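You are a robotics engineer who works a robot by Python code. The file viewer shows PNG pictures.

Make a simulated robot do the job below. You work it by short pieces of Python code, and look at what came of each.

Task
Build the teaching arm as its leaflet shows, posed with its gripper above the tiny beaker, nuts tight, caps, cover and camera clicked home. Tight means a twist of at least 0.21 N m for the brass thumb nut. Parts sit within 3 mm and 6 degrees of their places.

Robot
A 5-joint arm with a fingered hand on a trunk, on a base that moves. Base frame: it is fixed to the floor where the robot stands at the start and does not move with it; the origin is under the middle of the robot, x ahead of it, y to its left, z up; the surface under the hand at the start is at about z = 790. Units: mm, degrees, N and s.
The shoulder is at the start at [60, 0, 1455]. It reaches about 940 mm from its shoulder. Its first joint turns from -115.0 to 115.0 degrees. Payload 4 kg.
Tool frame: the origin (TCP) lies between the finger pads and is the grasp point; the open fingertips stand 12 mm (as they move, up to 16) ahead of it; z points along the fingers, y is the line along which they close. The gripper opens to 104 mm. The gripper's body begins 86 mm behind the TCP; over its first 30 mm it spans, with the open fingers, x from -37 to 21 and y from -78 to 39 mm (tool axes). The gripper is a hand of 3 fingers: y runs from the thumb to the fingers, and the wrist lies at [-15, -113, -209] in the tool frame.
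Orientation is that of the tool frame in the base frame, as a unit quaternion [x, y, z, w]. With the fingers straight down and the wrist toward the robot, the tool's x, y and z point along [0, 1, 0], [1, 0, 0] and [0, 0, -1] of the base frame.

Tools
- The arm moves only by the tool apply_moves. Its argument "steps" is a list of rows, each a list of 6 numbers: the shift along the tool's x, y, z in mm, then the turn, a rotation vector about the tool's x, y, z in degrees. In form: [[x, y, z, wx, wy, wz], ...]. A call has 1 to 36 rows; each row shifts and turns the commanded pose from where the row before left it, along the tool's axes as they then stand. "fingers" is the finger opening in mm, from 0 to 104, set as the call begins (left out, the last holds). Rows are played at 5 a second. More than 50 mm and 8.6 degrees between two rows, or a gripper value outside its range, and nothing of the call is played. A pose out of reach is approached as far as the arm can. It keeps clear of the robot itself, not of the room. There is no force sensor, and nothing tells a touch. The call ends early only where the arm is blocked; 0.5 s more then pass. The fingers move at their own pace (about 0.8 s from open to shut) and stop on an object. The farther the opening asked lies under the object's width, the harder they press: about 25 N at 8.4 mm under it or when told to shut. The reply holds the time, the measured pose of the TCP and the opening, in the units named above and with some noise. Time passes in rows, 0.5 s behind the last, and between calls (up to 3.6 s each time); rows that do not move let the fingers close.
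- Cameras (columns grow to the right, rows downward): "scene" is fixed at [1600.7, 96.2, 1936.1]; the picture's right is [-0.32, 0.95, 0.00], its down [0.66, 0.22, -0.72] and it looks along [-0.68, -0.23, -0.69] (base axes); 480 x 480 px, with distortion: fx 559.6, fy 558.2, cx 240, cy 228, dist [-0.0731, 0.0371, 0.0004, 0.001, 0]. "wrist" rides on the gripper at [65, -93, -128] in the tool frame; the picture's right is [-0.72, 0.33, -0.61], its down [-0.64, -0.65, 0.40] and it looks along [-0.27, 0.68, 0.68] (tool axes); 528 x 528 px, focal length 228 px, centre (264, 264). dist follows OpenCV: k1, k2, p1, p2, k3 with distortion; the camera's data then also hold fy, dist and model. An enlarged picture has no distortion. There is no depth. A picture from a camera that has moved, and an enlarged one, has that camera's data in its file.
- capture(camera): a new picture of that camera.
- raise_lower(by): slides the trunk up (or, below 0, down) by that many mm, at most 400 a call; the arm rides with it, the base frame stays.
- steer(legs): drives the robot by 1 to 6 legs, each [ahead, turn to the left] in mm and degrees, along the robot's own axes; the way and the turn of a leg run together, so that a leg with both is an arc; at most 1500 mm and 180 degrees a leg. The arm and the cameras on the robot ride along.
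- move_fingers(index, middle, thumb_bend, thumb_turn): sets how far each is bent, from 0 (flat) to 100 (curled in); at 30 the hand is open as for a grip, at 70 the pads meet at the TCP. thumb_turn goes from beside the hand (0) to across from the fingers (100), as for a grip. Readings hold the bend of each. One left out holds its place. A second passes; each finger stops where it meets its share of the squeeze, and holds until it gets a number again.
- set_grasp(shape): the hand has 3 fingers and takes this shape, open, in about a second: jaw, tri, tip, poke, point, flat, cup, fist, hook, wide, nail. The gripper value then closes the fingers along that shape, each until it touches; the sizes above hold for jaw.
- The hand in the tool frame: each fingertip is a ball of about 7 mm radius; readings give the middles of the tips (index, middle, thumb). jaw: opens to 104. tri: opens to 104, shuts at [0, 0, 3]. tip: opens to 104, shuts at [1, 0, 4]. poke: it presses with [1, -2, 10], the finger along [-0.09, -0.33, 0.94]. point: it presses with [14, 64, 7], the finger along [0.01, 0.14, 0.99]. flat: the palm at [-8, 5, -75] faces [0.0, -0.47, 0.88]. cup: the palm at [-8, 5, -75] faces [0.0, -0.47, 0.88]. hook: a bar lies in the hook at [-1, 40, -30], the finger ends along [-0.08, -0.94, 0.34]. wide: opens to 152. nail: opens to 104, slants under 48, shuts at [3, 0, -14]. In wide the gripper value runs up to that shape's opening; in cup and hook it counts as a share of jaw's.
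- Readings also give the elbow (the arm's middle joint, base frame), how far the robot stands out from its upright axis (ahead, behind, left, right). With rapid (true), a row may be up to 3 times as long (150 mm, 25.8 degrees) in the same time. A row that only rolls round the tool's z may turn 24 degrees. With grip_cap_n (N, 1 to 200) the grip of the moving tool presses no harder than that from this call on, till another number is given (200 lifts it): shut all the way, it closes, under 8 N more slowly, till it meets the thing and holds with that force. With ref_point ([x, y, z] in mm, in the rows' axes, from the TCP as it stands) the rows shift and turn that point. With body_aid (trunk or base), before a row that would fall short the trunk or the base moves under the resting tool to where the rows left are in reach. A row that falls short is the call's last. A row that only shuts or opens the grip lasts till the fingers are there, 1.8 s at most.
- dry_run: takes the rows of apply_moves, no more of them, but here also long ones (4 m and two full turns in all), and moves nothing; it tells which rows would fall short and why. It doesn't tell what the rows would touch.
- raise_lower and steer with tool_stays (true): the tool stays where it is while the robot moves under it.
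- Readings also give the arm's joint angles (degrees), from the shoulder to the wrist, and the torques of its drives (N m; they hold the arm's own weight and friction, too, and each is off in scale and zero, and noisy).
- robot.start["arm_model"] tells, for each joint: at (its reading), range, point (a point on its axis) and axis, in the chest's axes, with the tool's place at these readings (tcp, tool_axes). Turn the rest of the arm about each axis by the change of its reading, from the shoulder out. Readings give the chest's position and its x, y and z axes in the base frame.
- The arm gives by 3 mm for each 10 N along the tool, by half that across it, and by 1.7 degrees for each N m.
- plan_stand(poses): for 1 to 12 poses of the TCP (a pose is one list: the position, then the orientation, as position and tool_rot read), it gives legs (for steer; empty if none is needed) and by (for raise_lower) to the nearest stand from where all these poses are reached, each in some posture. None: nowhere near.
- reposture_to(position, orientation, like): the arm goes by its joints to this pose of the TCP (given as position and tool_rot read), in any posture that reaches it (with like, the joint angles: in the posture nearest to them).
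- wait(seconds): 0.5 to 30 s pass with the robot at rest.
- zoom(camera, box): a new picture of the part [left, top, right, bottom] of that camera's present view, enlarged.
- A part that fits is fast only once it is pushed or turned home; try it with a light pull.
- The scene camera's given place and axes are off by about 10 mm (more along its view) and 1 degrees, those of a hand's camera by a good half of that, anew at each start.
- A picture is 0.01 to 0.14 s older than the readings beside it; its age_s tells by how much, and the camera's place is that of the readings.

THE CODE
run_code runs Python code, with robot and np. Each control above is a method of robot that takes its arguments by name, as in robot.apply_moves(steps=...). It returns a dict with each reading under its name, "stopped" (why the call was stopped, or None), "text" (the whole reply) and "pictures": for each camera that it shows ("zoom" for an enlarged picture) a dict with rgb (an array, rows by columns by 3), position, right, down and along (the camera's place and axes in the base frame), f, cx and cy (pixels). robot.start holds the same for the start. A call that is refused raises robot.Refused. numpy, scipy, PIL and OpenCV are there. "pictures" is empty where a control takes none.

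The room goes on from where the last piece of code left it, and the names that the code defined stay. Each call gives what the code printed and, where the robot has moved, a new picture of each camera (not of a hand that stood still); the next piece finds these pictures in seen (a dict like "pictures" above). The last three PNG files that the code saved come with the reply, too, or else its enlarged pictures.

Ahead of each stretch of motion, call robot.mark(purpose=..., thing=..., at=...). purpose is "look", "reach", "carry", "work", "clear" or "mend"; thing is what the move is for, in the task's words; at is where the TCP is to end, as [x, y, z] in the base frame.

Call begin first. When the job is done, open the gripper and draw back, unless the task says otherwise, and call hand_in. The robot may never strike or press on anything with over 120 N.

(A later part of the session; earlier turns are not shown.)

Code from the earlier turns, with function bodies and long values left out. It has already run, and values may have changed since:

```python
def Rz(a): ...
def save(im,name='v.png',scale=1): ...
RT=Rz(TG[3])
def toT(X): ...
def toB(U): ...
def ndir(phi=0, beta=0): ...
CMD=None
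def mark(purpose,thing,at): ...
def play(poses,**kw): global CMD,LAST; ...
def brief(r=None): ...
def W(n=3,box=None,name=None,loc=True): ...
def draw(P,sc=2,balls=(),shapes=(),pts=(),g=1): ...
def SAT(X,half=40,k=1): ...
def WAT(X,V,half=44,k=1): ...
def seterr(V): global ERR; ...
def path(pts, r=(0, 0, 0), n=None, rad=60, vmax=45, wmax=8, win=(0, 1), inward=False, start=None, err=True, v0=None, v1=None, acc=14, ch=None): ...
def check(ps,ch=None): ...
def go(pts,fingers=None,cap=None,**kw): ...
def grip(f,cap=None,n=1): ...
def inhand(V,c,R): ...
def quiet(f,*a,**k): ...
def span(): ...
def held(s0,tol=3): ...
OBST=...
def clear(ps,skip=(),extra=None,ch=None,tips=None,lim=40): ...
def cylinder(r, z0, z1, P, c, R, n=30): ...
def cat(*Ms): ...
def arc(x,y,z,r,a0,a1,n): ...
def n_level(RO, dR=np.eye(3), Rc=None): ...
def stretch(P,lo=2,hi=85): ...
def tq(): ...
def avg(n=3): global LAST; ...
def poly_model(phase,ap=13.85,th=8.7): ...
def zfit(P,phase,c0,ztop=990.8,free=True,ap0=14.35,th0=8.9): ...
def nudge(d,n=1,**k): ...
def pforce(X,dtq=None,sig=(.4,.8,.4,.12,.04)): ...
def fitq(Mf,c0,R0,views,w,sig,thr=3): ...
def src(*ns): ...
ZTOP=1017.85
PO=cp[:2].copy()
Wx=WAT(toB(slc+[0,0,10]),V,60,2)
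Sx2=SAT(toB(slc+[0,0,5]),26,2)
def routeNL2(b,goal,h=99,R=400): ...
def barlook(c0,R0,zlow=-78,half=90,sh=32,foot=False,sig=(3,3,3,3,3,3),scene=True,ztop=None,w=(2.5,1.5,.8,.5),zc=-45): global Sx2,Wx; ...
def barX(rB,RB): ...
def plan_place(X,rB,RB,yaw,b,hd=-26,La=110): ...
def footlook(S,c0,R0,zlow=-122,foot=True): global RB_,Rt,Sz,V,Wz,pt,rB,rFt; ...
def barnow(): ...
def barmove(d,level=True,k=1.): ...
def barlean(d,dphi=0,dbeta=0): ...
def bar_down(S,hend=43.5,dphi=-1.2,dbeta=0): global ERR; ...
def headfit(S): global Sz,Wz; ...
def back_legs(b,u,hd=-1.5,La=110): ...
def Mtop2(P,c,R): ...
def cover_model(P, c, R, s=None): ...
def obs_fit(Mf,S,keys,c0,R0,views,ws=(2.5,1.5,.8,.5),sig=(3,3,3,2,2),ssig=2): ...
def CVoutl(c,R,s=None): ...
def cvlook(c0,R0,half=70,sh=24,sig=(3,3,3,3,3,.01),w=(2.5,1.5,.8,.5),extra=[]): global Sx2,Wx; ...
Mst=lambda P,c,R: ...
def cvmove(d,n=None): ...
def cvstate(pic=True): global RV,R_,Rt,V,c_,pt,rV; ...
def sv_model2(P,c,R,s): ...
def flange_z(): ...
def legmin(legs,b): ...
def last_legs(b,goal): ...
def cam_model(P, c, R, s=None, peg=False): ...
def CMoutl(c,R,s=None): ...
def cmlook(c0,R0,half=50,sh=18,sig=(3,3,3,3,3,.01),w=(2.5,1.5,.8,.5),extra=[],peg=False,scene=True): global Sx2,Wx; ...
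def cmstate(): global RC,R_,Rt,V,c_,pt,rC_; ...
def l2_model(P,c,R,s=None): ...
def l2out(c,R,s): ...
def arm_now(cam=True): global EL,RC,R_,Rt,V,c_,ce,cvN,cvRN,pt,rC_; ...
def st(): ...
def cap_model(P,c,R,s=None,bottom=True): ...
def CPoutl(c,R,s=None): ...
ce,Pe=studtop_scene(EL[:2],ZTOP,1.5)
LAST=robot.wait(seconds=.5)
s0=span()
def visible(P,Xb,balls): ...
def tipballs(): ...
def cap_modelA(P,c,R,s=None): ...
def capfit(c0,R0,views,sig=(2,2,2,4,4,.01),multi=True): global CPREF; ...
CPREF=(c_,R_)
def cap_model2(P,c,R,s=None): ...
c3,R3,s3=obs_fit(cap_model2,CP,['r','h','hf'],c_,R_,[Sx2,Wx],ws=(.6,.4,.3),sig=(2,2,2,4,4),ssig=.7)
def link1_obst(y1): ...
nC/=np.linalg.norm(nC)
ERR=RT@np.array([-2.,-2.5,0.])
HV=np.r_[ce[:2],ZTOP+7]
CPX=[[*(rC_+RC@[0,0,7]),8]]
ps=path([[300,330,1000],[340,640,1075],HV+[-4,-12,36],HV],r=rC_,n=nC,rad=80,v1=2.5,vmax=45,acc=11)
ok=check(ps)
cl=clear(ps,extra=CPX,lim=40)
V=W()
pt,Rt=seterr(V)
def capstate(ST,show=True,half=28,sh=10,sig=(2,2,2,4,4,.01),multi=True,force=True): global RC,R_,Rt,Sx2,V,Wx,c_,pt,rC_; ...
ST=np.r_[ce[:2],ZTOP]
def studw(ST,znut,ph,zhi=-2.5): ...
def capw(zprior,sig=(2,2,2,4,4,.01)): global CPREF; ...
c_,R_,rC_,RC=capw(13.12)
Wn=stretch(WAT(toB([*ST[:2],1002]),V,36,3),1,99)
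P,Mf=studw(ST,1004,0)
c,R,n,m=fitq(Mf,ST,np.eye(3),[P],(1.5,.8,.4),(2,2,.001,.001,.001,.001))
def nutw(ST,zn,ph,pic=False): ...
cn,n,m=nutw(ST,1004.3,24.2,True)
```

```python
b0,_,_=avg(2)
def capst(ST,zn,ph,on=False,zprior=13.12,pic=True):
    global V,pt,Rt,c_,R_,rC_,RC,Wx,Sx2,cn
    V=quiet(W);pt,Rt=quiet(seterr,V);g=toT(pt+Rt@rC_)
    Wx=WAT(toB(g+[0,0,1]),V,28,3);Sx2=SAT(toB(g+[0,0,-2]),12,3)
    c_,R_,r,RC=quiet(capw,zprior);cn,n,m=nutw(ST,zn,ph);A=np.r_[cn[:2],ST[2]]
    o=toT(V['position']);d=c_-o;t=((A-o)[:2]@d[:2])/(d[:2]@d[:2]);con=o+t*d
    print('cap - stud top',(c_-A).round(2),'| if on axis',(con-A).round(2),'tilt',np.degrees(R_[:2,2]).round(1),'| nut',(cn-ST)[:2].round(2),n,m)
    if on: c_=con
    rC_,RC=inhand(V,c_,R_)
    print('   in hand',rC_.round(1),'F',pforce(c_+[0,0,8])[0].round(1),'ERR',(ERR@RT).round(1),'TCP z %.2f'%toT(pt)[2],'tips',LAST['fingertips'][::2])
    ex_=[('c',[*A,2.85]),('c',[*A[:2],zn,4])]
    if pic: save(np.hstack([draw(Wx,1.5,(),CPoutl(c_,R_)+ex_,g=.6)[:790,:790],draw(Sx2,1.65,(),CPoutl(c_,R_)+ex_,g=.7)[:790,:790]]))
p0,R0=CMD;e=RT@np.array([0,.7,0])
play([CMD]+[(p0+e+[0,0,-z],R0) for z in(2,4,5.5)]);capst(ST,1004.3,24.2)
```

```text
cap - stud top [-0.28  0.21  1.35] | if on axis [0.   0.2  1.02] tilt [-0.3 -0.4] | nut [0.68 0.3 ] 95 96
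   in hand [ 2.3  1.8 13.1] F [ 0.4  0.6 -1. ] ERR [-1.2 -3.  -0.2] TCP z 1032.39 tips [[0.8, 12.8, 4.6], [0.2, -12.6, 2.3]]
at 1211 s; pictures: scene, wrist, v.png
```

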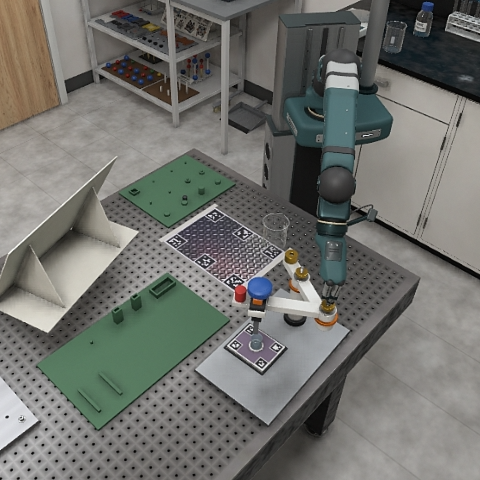

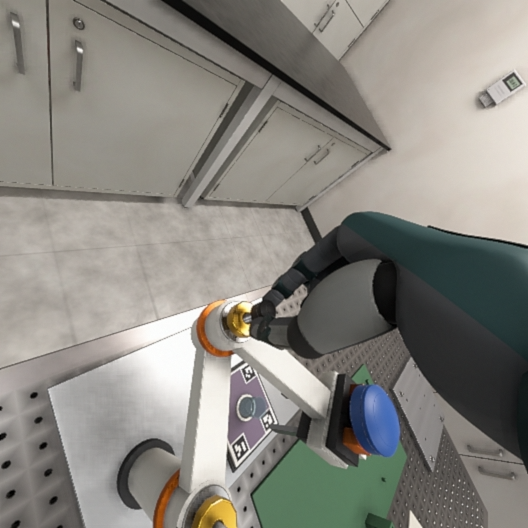

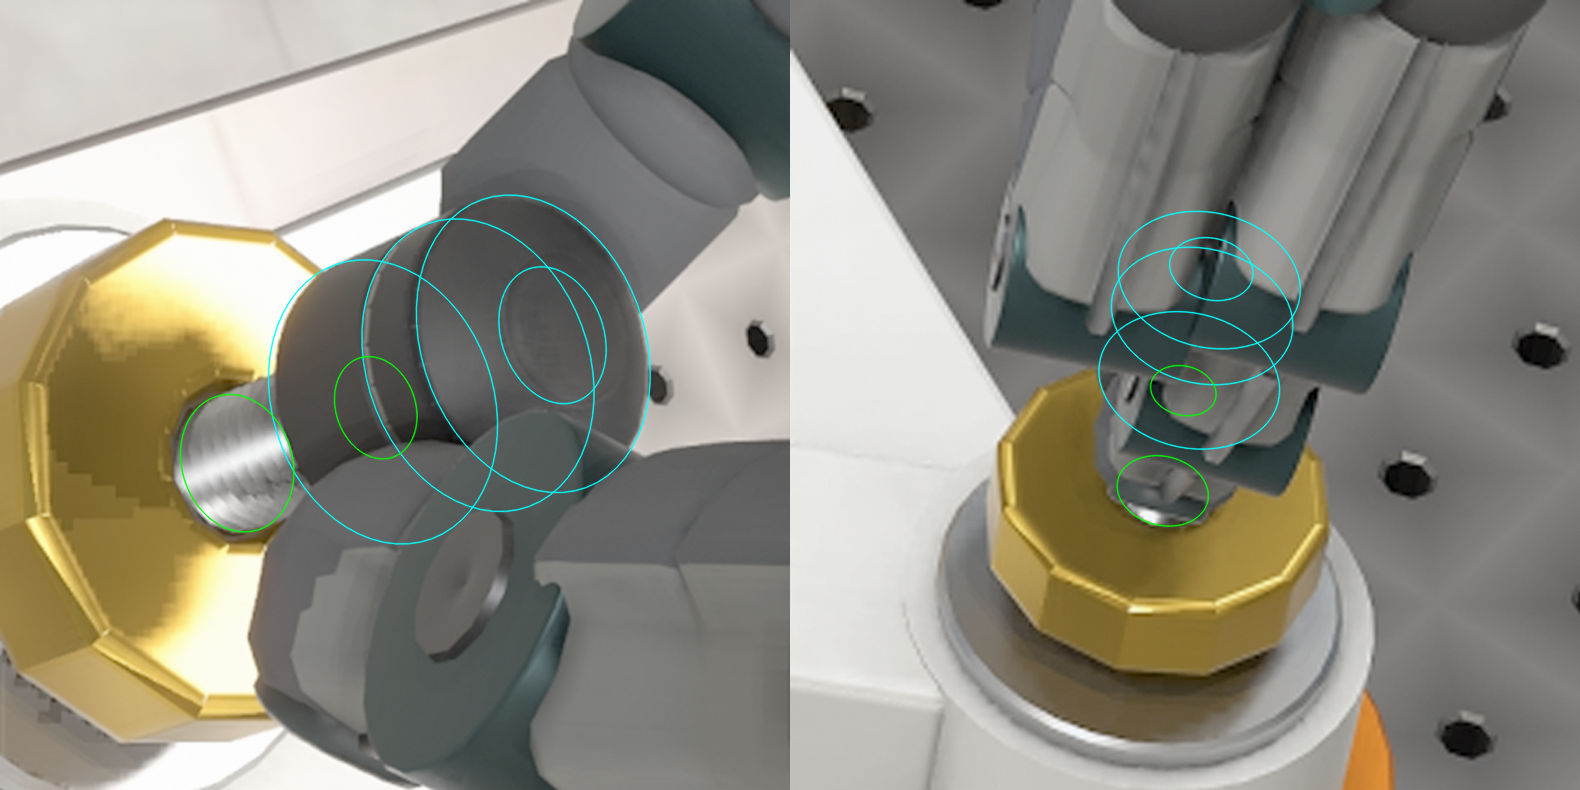

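```python
b0=(b0+tq())/2
p0,R0=CMD;e=RT@np.array([.2,-.1,0])
play([CMD]+[(p0+e+[0,0,-z],R0) for z in(2,4,6)]);capst(ST,1004.3,24.2)
```

```text
cap - stud top [-0.63 -0.07 -5.3 ] | if on axis [-0.   -0.08 -6.06] tilt [-0.1 -0.5] | nut [0.49 0.26] 81 86
   in hand [ 2.3  2.  13.1] F [-0.5  0.2 -0.5] ERR [-2.1 -3.3 -0.8] TCP z 1025.74 tips [[0.8, 12.8, 4.6], [0.2, -12.6, 2.3]]
at 1212 s; pictures: scene, wrist, v.png
```

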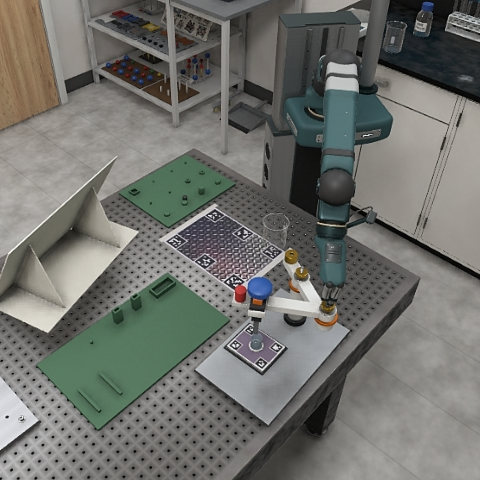

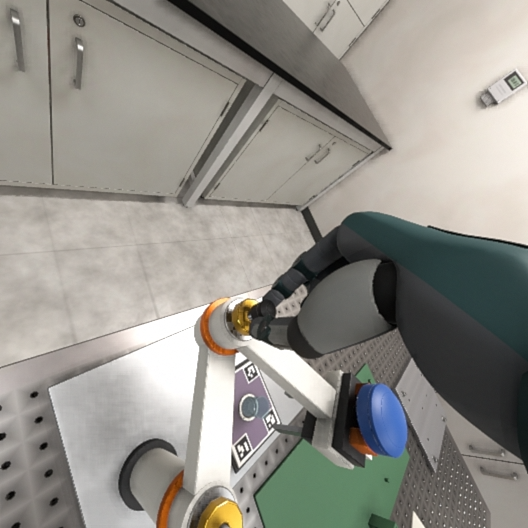

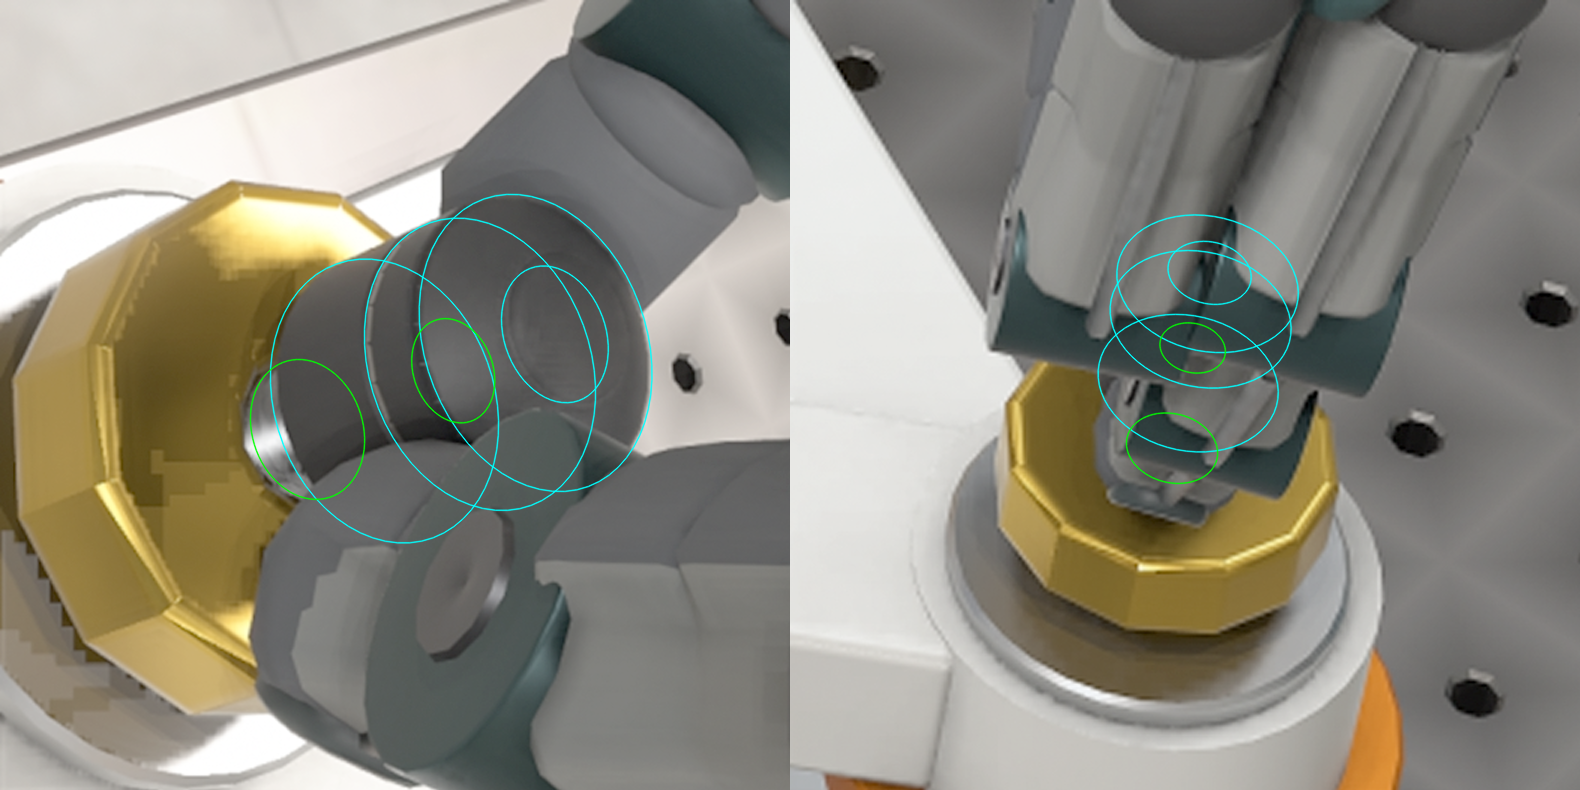

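```python
mark('work','black cap',CMD[0]+ERR+[0,0,-4])
p0,R0=CMD;e=RT@np.array([.4,.1,0])
play([CMD]+[(p0+e+[0,0,-z],R0) for z in(1.5,3,4.5,6)],fingers=0,grip_cap_n=16);capst(ST,1004.3,24.2,on=True)
```

```text
cap - stud top [ 0.91 -0.02 -8.61] | if on axis [-0.   -0.01 -7.52] tilt [ 1.7 -1.4] | nut [0.99 0.06] 83 86
   in hand [ 2.5  1.8 12. ] F [ 0.8 -0.2 -4.1] ERR [-1.2 -3.7  1.9] TCP z 1022.43 tips [[1.5, 11.8, 4.7], [0.6, -11.7, 3.4]]
at 1213 s; pictures: scene, wrist, v.png
```

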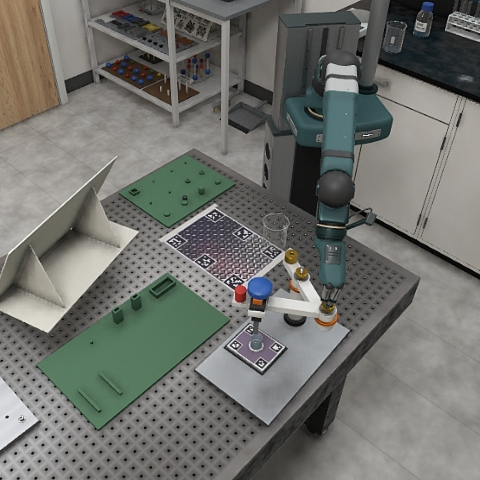

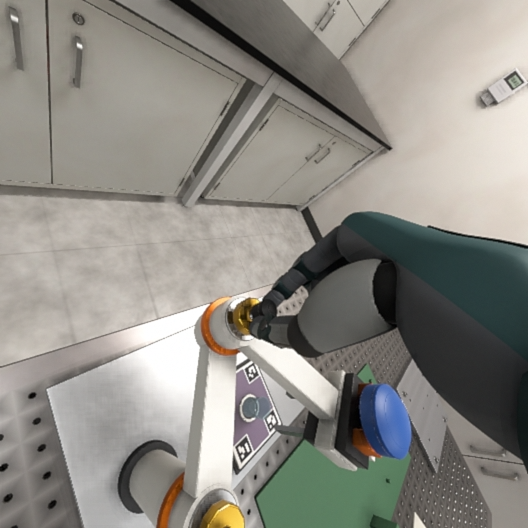

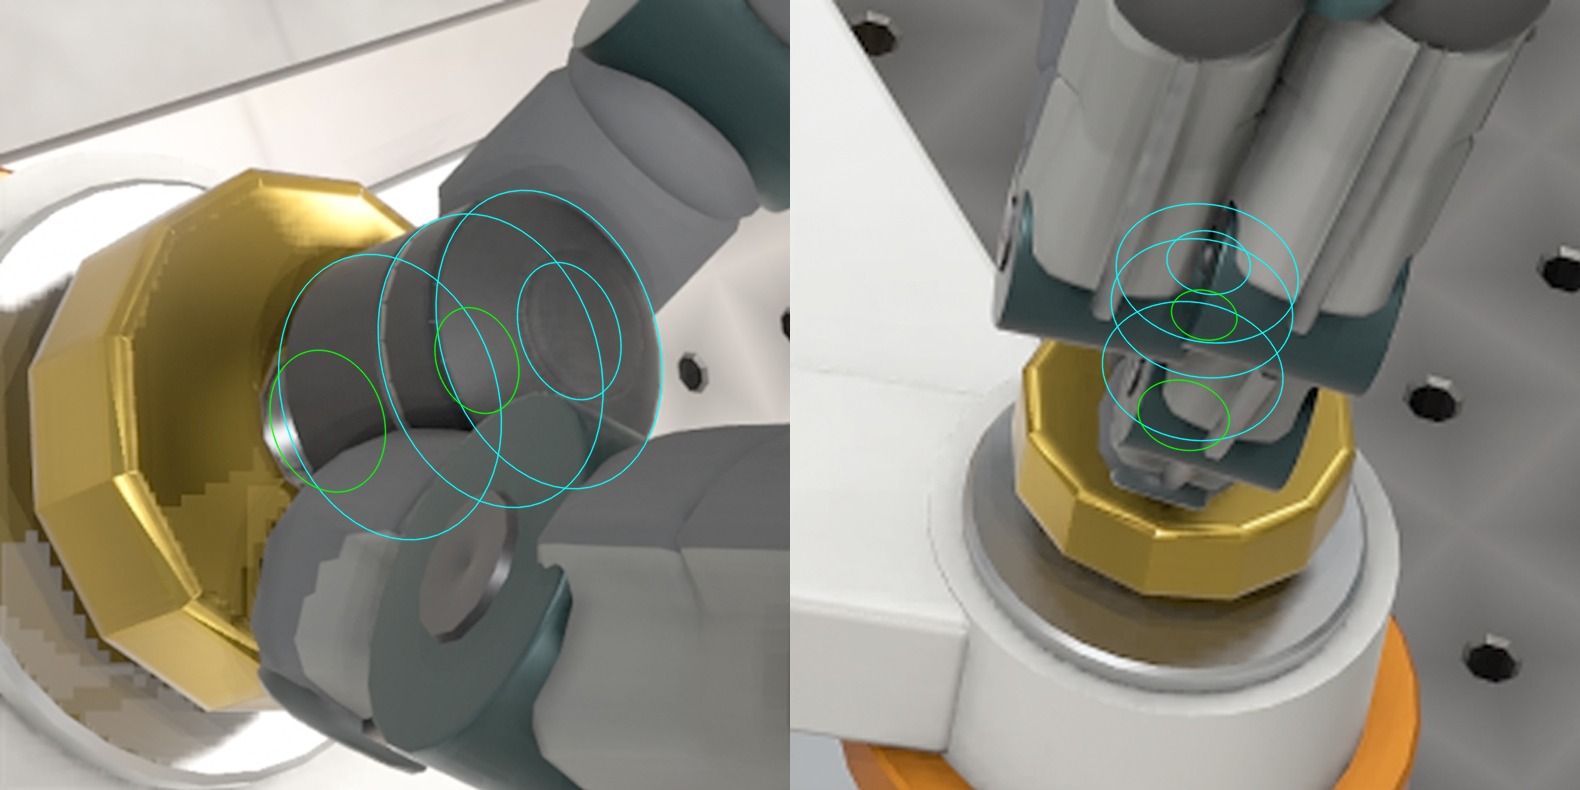

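```python
nudge([-.3,0,-4],2);capst(ST,1004.3,24.2,on=True)
if -pforce(c_+[0,0,8])[0][2]<15 and rC_[2]>9.5:
    nudge([0,0,-3.5],2);capst(ST,1004.3,24.2,on=True)
```

```text
cap - stud top [ 1.93  0.15 -9.82] | if on axis [ 0.    0.16 -7.54] tilt [ 3.3 -2.1] | nut [1.07 0.14] 81 84
   in hand [ 2.6  1.9 10.9] F [ 0.1 -0.3 -9. ] ERR [-0.7 -3.6  4.7] TCP z 1021.23 tips [[1.5, 11.8, 4.7], [0.7, -11.0, 3.0]]
cap - stud top [  2.01   0.15 -11.02] | if on axis [ 0.    0.15 -8.67] tilt [ 3.9 -2.8] | nut [1.28 0.04] 80 83
   in hand [ 2.5  2.4 10.8] F [ -1.4  -2.  -10.4] ERR [-1.  -3.9  7. ] TCP z 1020.03 tips [[-0.6, 11.6, 4.3], [0.7, -11.0, 3.0]]
at 1215 s; pictures: scene, wrist, v.png
```

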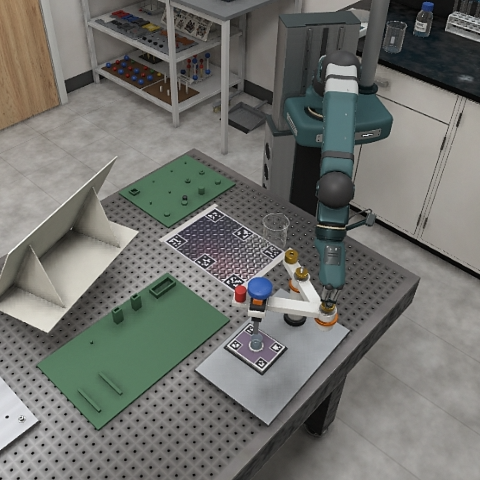

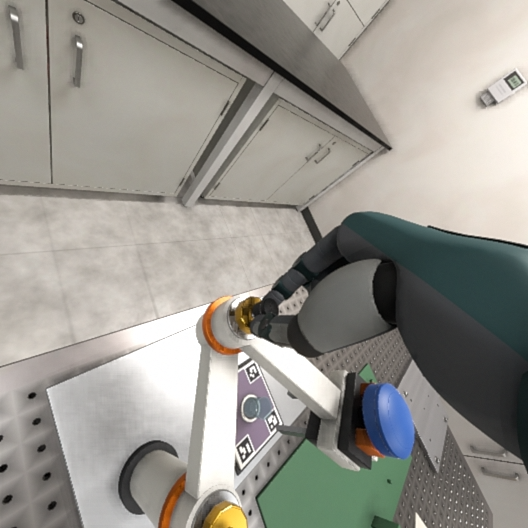

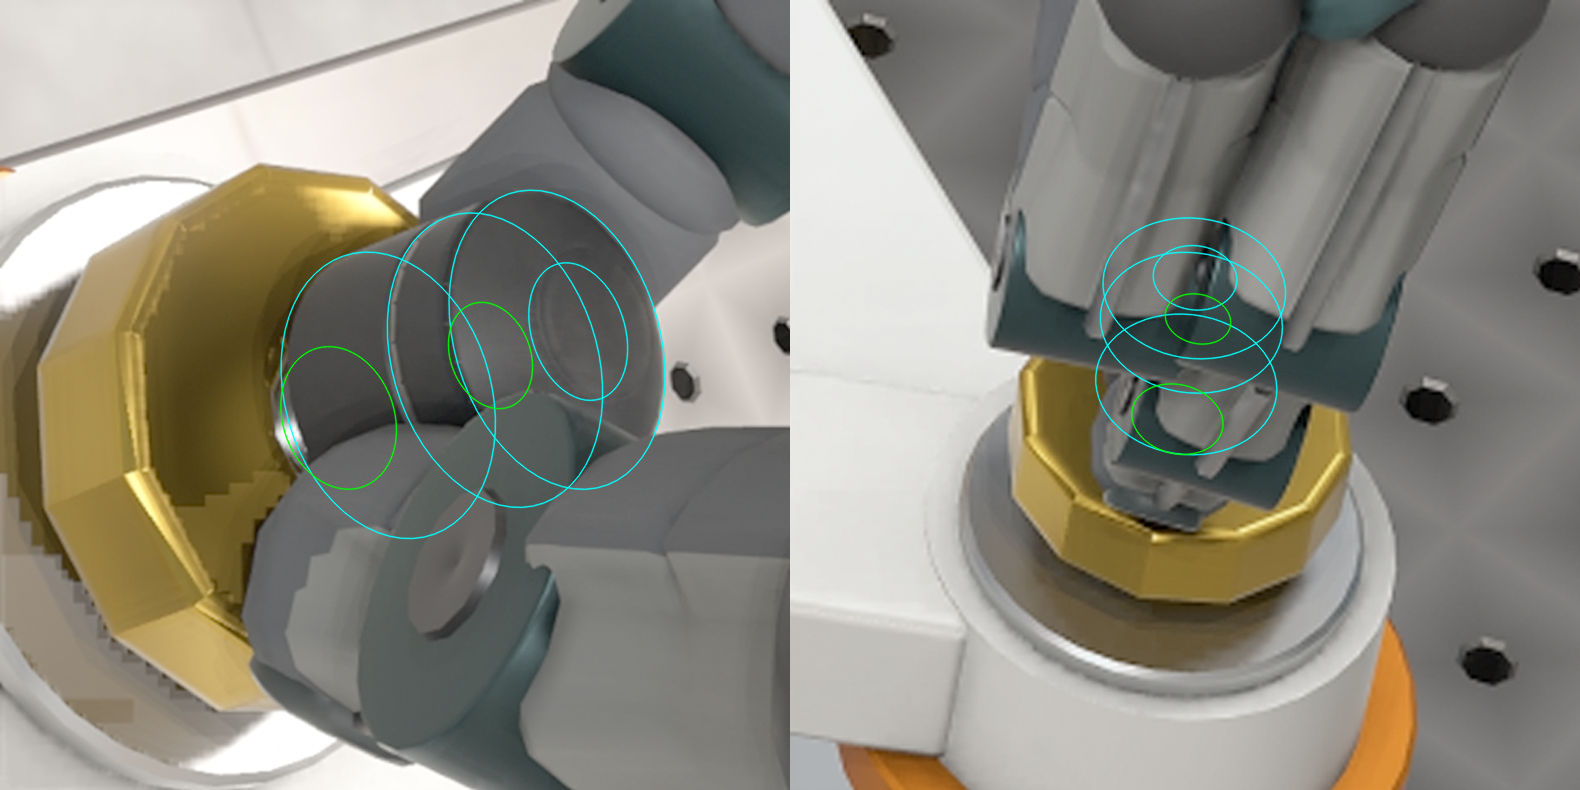

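```python
tx=RT.T@Rt[:,0];ty=RT.T@Rt[:,1]
nudge(1.3*tx+.6*ty+[0,0,-3.2],2);capst(ST,1004.3,24.2,on=True)
```

```text
cap - stud top [  3.13   0.12 -12.46] | if on axis [ 0.    0.14 -8.86] tilt [ 1.4 -0.7] | nut [0.37 0.41] 79 80
   in hand [2.1 1.9 9.5] F [ -0.1   1.7 -15.7] ERR [-1.5 -4.4  8.7] TCP z 1018.56 tips [[-0.6, 11.6, 4.3], [0.7, -11.0, 3.0]]
at 1215 s; pictures: scene, wrist, v.png
```

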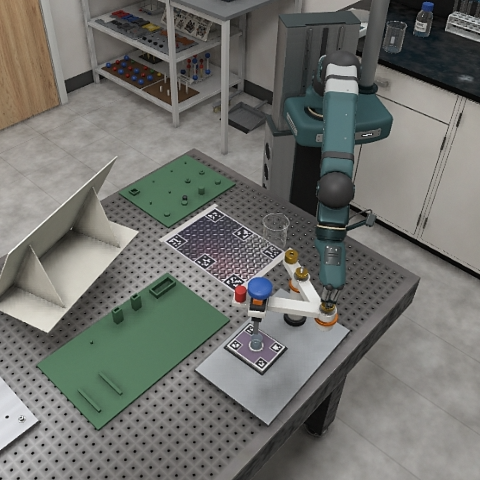

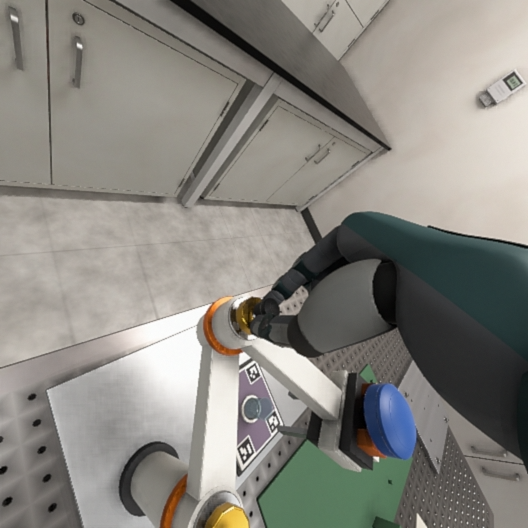

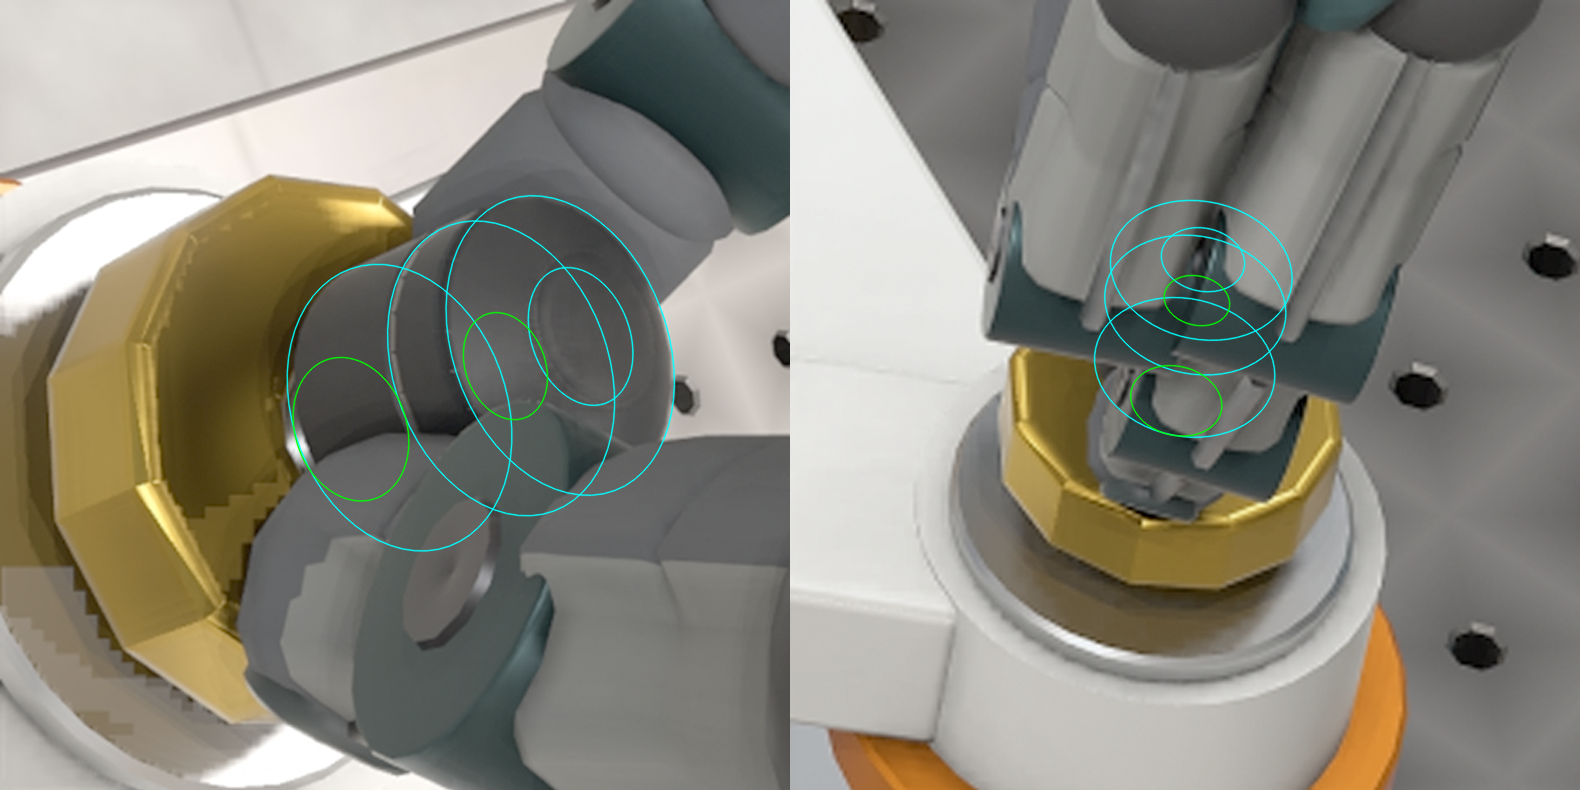

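```python
nudge([0,-.6,12],3);capst(ST,1004.3,24.2,on=True)
```

```text
cap - stud top [  1.46   0.11 -10.59] | if on axis [ 0.    0.13 -8.87] tilt [ 1.5 -0.6] | nut [0.27 0.45] 74 78
   in hand [ 2.3  2.  11.4] F [-0.1 -0.8  0.8] ERR [-1.5 -3.9 -1.4] TCP z 1020.46 tips [[1.4, 12.4, 4.2], [0.7, -11.0, 3.0]]
at 1216 s; pictures: scene, wrist, v.png
```

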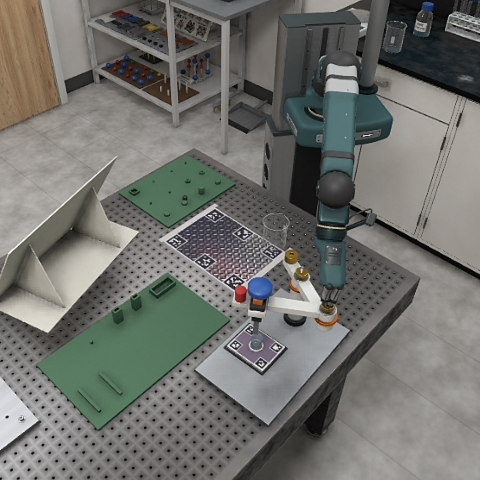

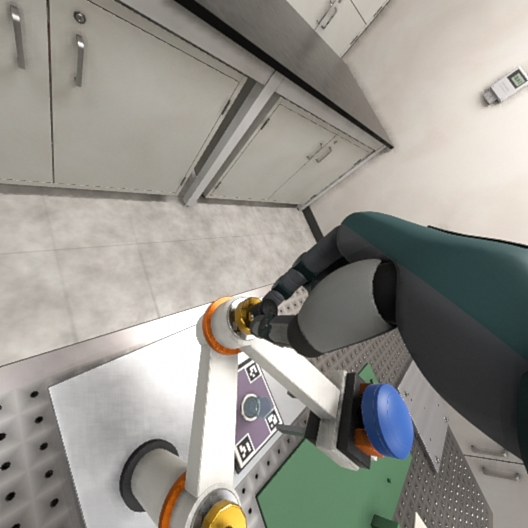

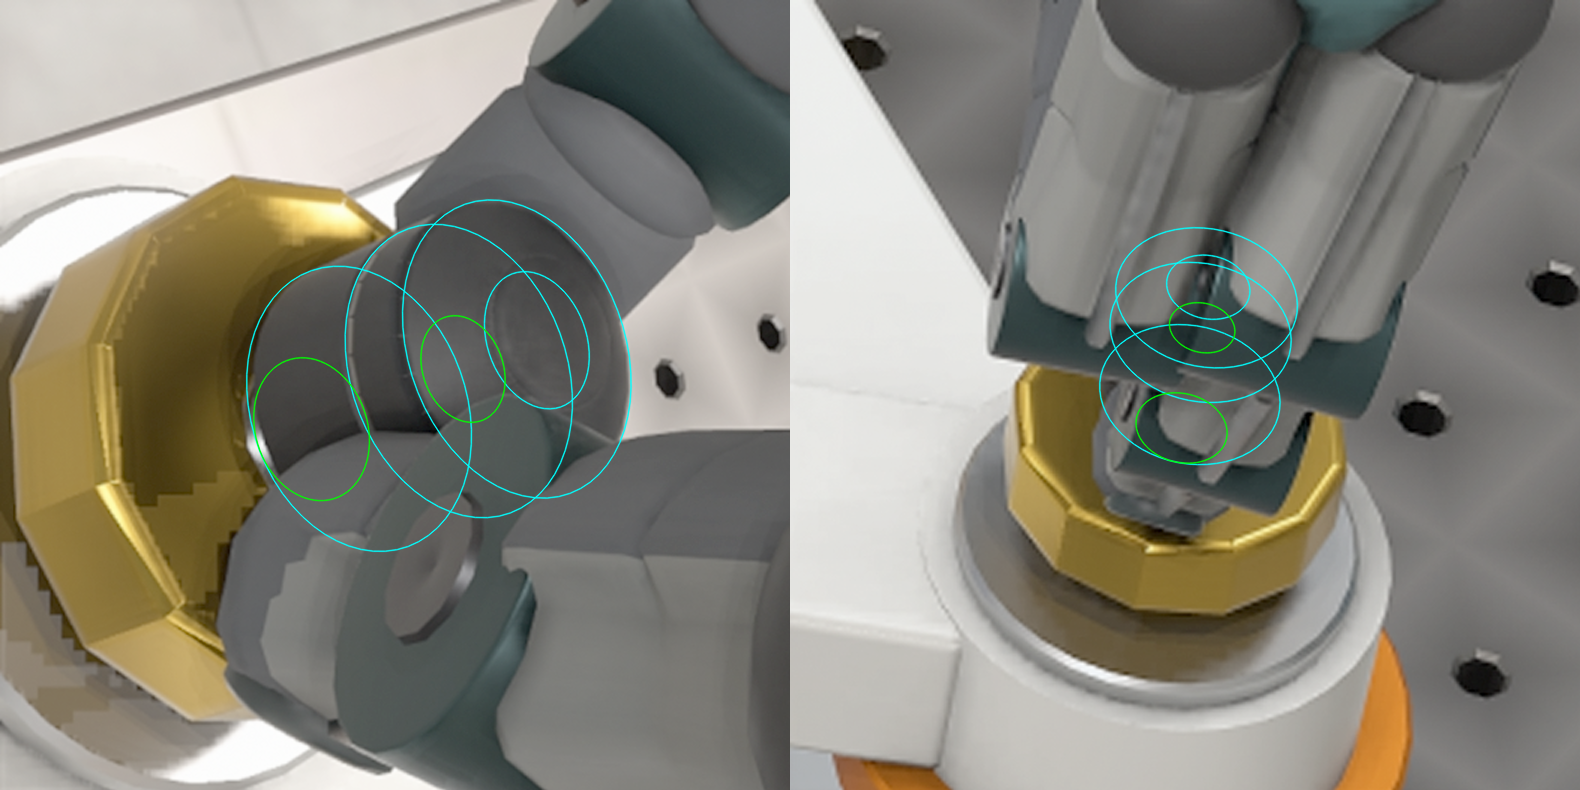

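```python
nudge([0,0,2.5],2);capst(ST,1004.3,24.2,on=True)
```

```text
cap - stud top [ 0.61  0.11 -9.56] | if on axis [ 0.    0.12 -8.84] tilt [ 1.5 -0.6] | nut [0.45 0.33] 77 78
   in hand [ 2.1  2.1 12.4] F [-0.9  0.9  6.4] ERR [-1.5 -3.8 -2.8] TCP z 1021.49 tips [[1.4, 12.4, 4.2], [0.7, -11.0, 3.0]]
at 1217 s; pictures: scene, wrist, v.png
```

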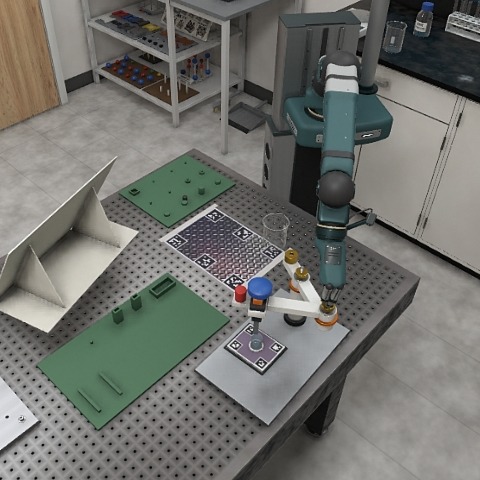

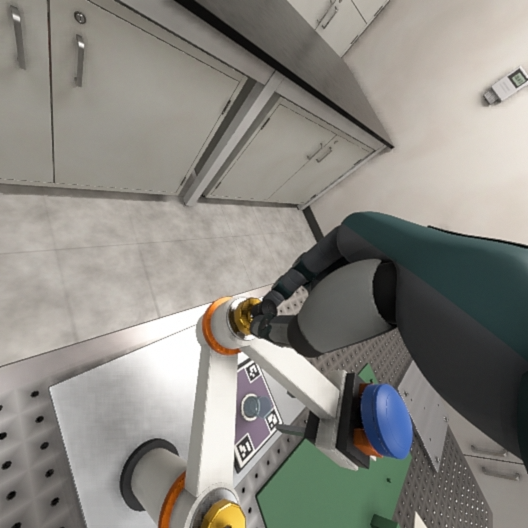

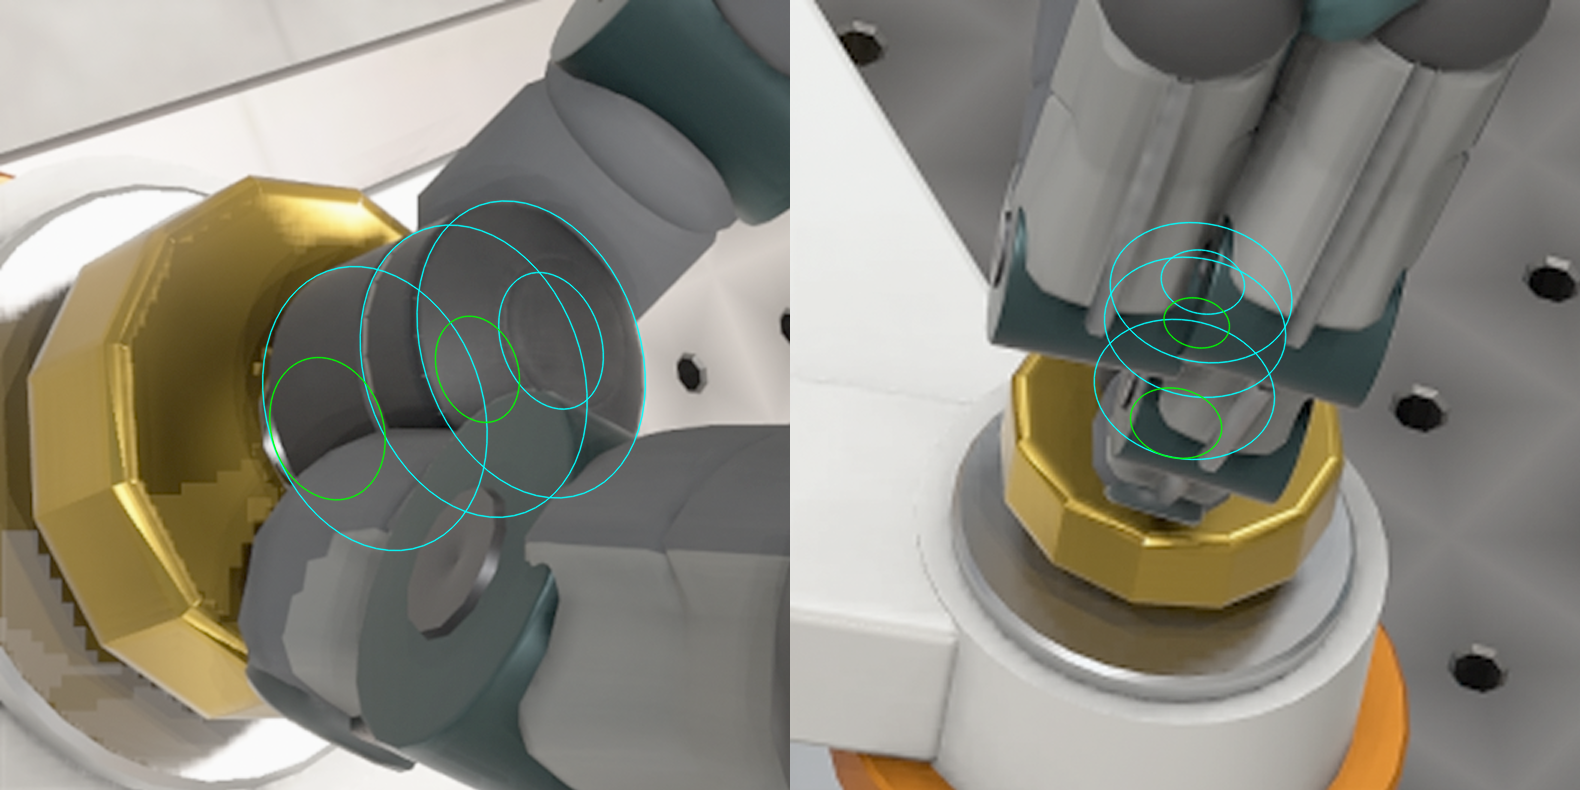

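```python
OBST['L1stud']=(*ce[:2],990,1025,8)
cA=np.array([193.6,161.2,798.1]);rP=np.array([0.,1.2,3.6])
mark('clear','black cap',CMD[0]+ERR+[0,0,35])
grip(27,None,2);print(LAST['fingertips'])
mark('reach','black cap',toB(cA+[0,0,12]))
X0=toT(CMD[0]+CMD[1]@rP);ERRn=RT@np.array([-.5,0.,0.3])
ps=path([X0+[0,0,22],X0+[-12,-40,62],[310,600,1065],toT(toB(cA+[0,30,120])-ERRn),toT(toB(cA+[0,0,32])-ERRn)],r=rP,n=ndir(0,0),rad=90,err=False,v0=4,v1=3,acc=11)
ok=check(ps);cl=clear(ps,lim=30)
for p,R in ps[:5]:print((toT(p)-toT(ps[0][0])).round(1))
if ok and cl>1 and quiet(clear,ps[3:])>8:
    play(ps);brief()
    V=W();pt,Rt=seterr(V)
    Wx=WAT(toB(cA+[0,0,6]),V,30,3);Sx2=SAT(toB(cA+[0,0,6]),12,3);CPREF=(cA,np.eye(3))
    c_,R_,n,m=capfit(cA,np.eye(3),[Sx2,Wx],sig=(2,2,.01,.01,.01,.01));print(c_,n,m)
    B=[(pt+Rt@np.array(t),7) for t in LAST['fingertips'][::2]]
    save(np.hstack([draw(Wx,1.5,B,CPoutl(c_,R_),g=.6)[:790,:790],draw(Sx2,1.65,B,CPoutl(c_,R_),g=.6)[:790,:790]]))
```

```text
[[0.3, 20.9, 3.7], [-8.6, -4.3, -47.4], [0.8, -22.4, 3.2]]
rows 24 q range [ 19.    13.07  57.22 -26.7   -2.04] [ 84.97  52.86 136.04  35.88   0.  ] ok
clear {'pegT': (15, 24, 17), 'capA': (11, 24, 10), 'stubA': (19, 24, 10), 'w2': (4, 0, 10), 'L1hex': (21, 0, 10), 'L1stud': (3, 1, 10), 'L2_15': (21, 0, 10), 'L2_30': (26, 0, 10), 'L2hub': (19, 0, 10), 'nut2': (5, 0, 10)}
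[0. 0. 0.]
[-0.  -0.   4.8]
[-0.4 -1.3 13.4]
[ -3.  -10.   30.5]
[-10.5 -33.7  50. ]
t 1224 T [192.86 161.97 832.3 ] gap 26.0 q [ 84.9  40.5 129.2 -26.5   0. ] yawT -30.6 tips [[0.3, 20.9, 3.7], [-9.8, -3.7, -46.8], [0.8, -22.4, 3.2]] bend [58.0, 93.0, 60.0, 100.0]
   meas-cmd (T) [-0.21  0.16 -1.1 ] rot [0.18 0.31 0.03] tq [ -0.03 -22.91  -2.35  -0.61  -0.06]
locate n 65 rms 0.47 shift(T) [0.04 0.04 0.82] rot [-0.13  0.02 -0.08]
true T [192.75 161.16 834.03] ERR(T) [-0.31 -0.65  0.63] rot err(T) [0.13 0.2  0.05]
[193.56 161.1  797.99] 224 241
at 1224 s; pictures: scene, wrist, v.png
```

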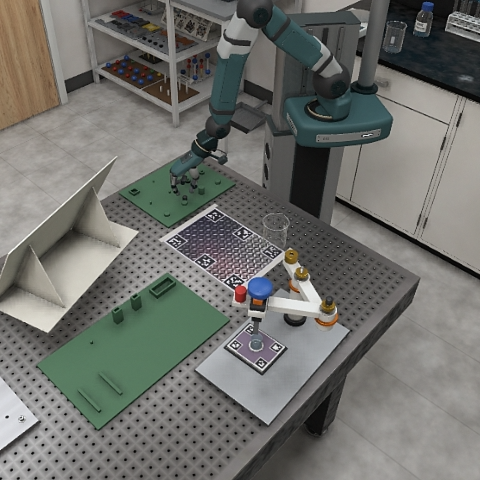

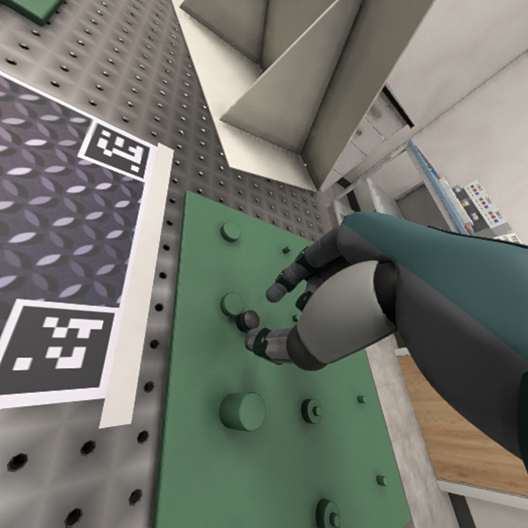

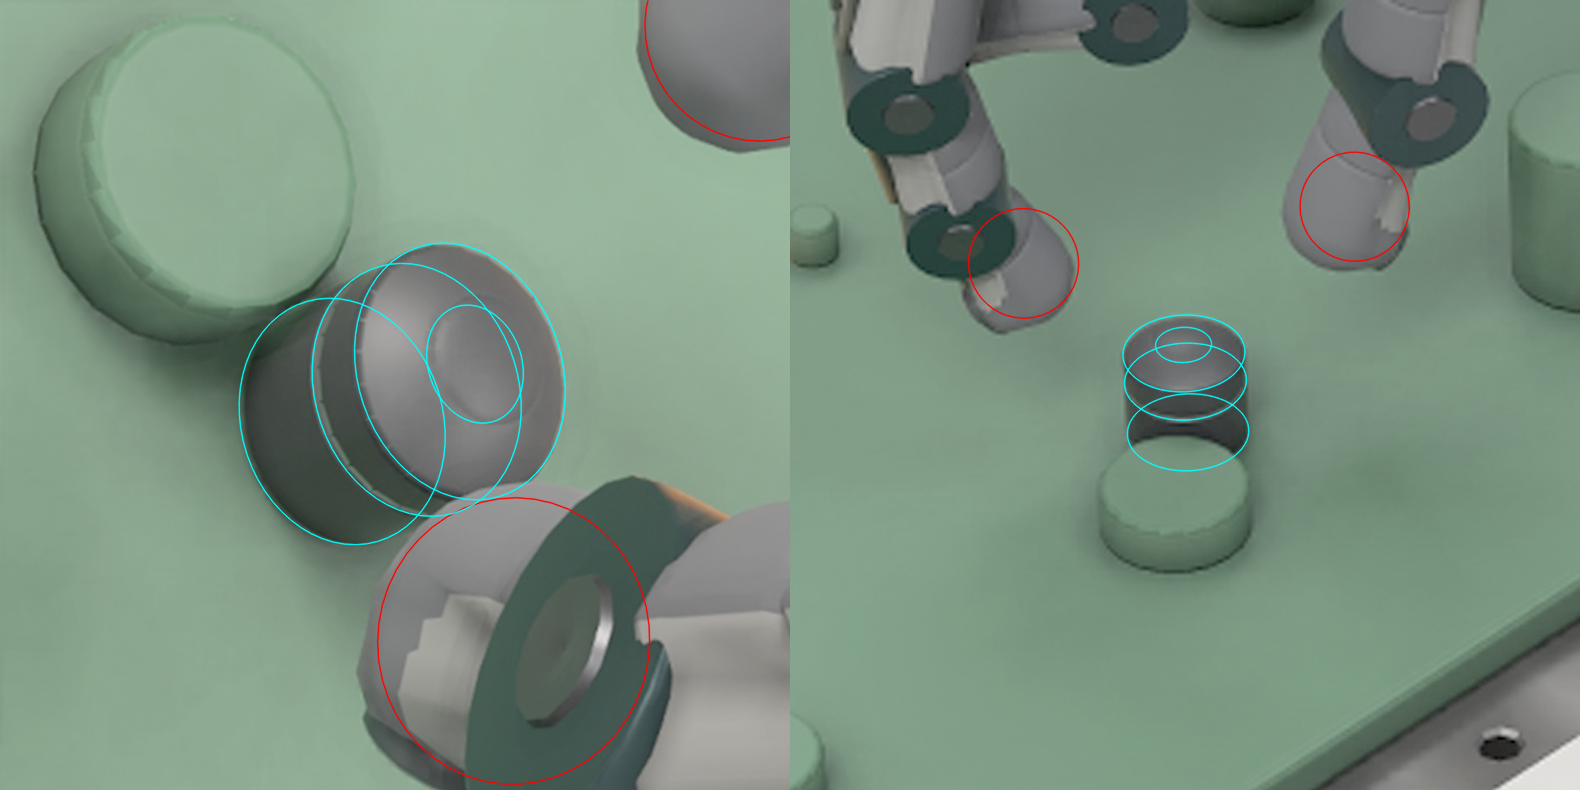

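```python
Se=SAT(toB([*ce[:2],1010]),11,3)
c1,R1,n,m=fitq(cap_modelA,np.r_[ce[:2],1009.3],np.eye(3),[Se],(1.3,.8,.5,.3),(1,1,1,3,3,.01),thr=2);print('cap 1',(c1-ST).round(2),np.degrees(R1[:2,2]).round(1),n,m)
save(draw(Se,1.6,(),CPoutl(c1,R1),g=.7),'a.png')
cA=np.array([193.56,161.1,798.1]);rP=np.array([.4,.9,3.6]);GPc=cA+[0,0,9.6]
go([GPc+[0.3,0,-.4]],r=rP,vmax=11,v1=2.5)
V=W();pt,Rt=seterr(V);g=toT(pt+Rt@rP);print('off',g-GPc,'in tool axes',Rt.T@RT@(g-GPc));brief()
if np.abs(g-GPc).max()>1.0: nudge(GPc-g,1)
grip(0,8,3);LAST=robot.wait(seconds=.5);brief();s0=span()
V=W();pt,Rt=seterr(V)
g=toT(pt+Rt@np.array([1.2,1.8,13.2]));Wx=WAT(toB(g+[0,0,6]),V,28,3);Sx2=SAT(toB(g+[0,0,6]),10,3)
c_,R_,n,m=capfit(g,np.eye(3),[Sx2,Wx]);rC_,RC=inhand(V,c_,R_);print(c_,np.degrees(R_[:2,2]).round(1),n,m,rC_)
save(np.hstack([draw(Wx,1.5,(),CPoutl(c_,R_),g=.6)[:790,:790],draw(Sx2,1.65,(),CPoutl(c_,R_),g=.6)[:790,:790]]))
```

```text
cap 1 [ 3.58  2.12 -4.07] [-1.4 -0.8] 157 157
locate n 51 rms 0.98 shift(T) [-1.48  0.17  1.1 ] rot [-0.07 -0.08 -0.12]
true T [192.8  161.5  812.11] ERR(T) [-0.4  -0.36  1.85] rot err(T) [0.11 0.11 0.05]
off [0.21 0.3  0.81] in tool axes [ 0.36  0.03 -0.81]
t 1225 T [193.32 162.93 811.  ] gap 26.0 q [ 84.9  44.5 127.9 -29.2   0.1] yawT -30.6 tips [[0.3, 20.9, 3.7], [-9.8, -3.7, -46.8], [0.8, -22.4, 3.2]] bend [59.0, 93.0, 60.0, 100.0]
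   meas-cmd (T) [0.12 1.06 0.73] rot [-0.08  0.09  0.  ] tq [ -0.57 -21.59  -1.7   -0.42   0.  ]
t 1227 T [193.75 162.68 811.1 ] gap 9.7 q [ 84.9  44.5 127.9 -29.4   0.1] yawT -30.6 tips [[0.4, 10.9, 3.1], [-8.3, -3.0, -57.0], [-0.3, -14.1, 3.1]] bend [65.0, 99.0, 65.0, 100.0]
   meas-cmd (T) [0.56 0.81 0.83] rot [ 0.08 -0.09  0.  ] tq [  0.12 -19.83  -1.62  -0.1   -0.05]
locate n 49 rms 1.05 shift(T) [-0.26  0.79  0.27] rot [-0.14 -0.12 -0.05]
true T [193.2  161.35 812.25] ERR(T) [ 0.01 -0.52  1.98] rot err(T) [ 0.06 -0.    0.03]
[192.9  161.42 798.27] [ 0.5 -1.7] 155 184 [-0.1  -0.29 13.98]
at 1227 s; pictures: scene, wrist, a.png, v.png
```

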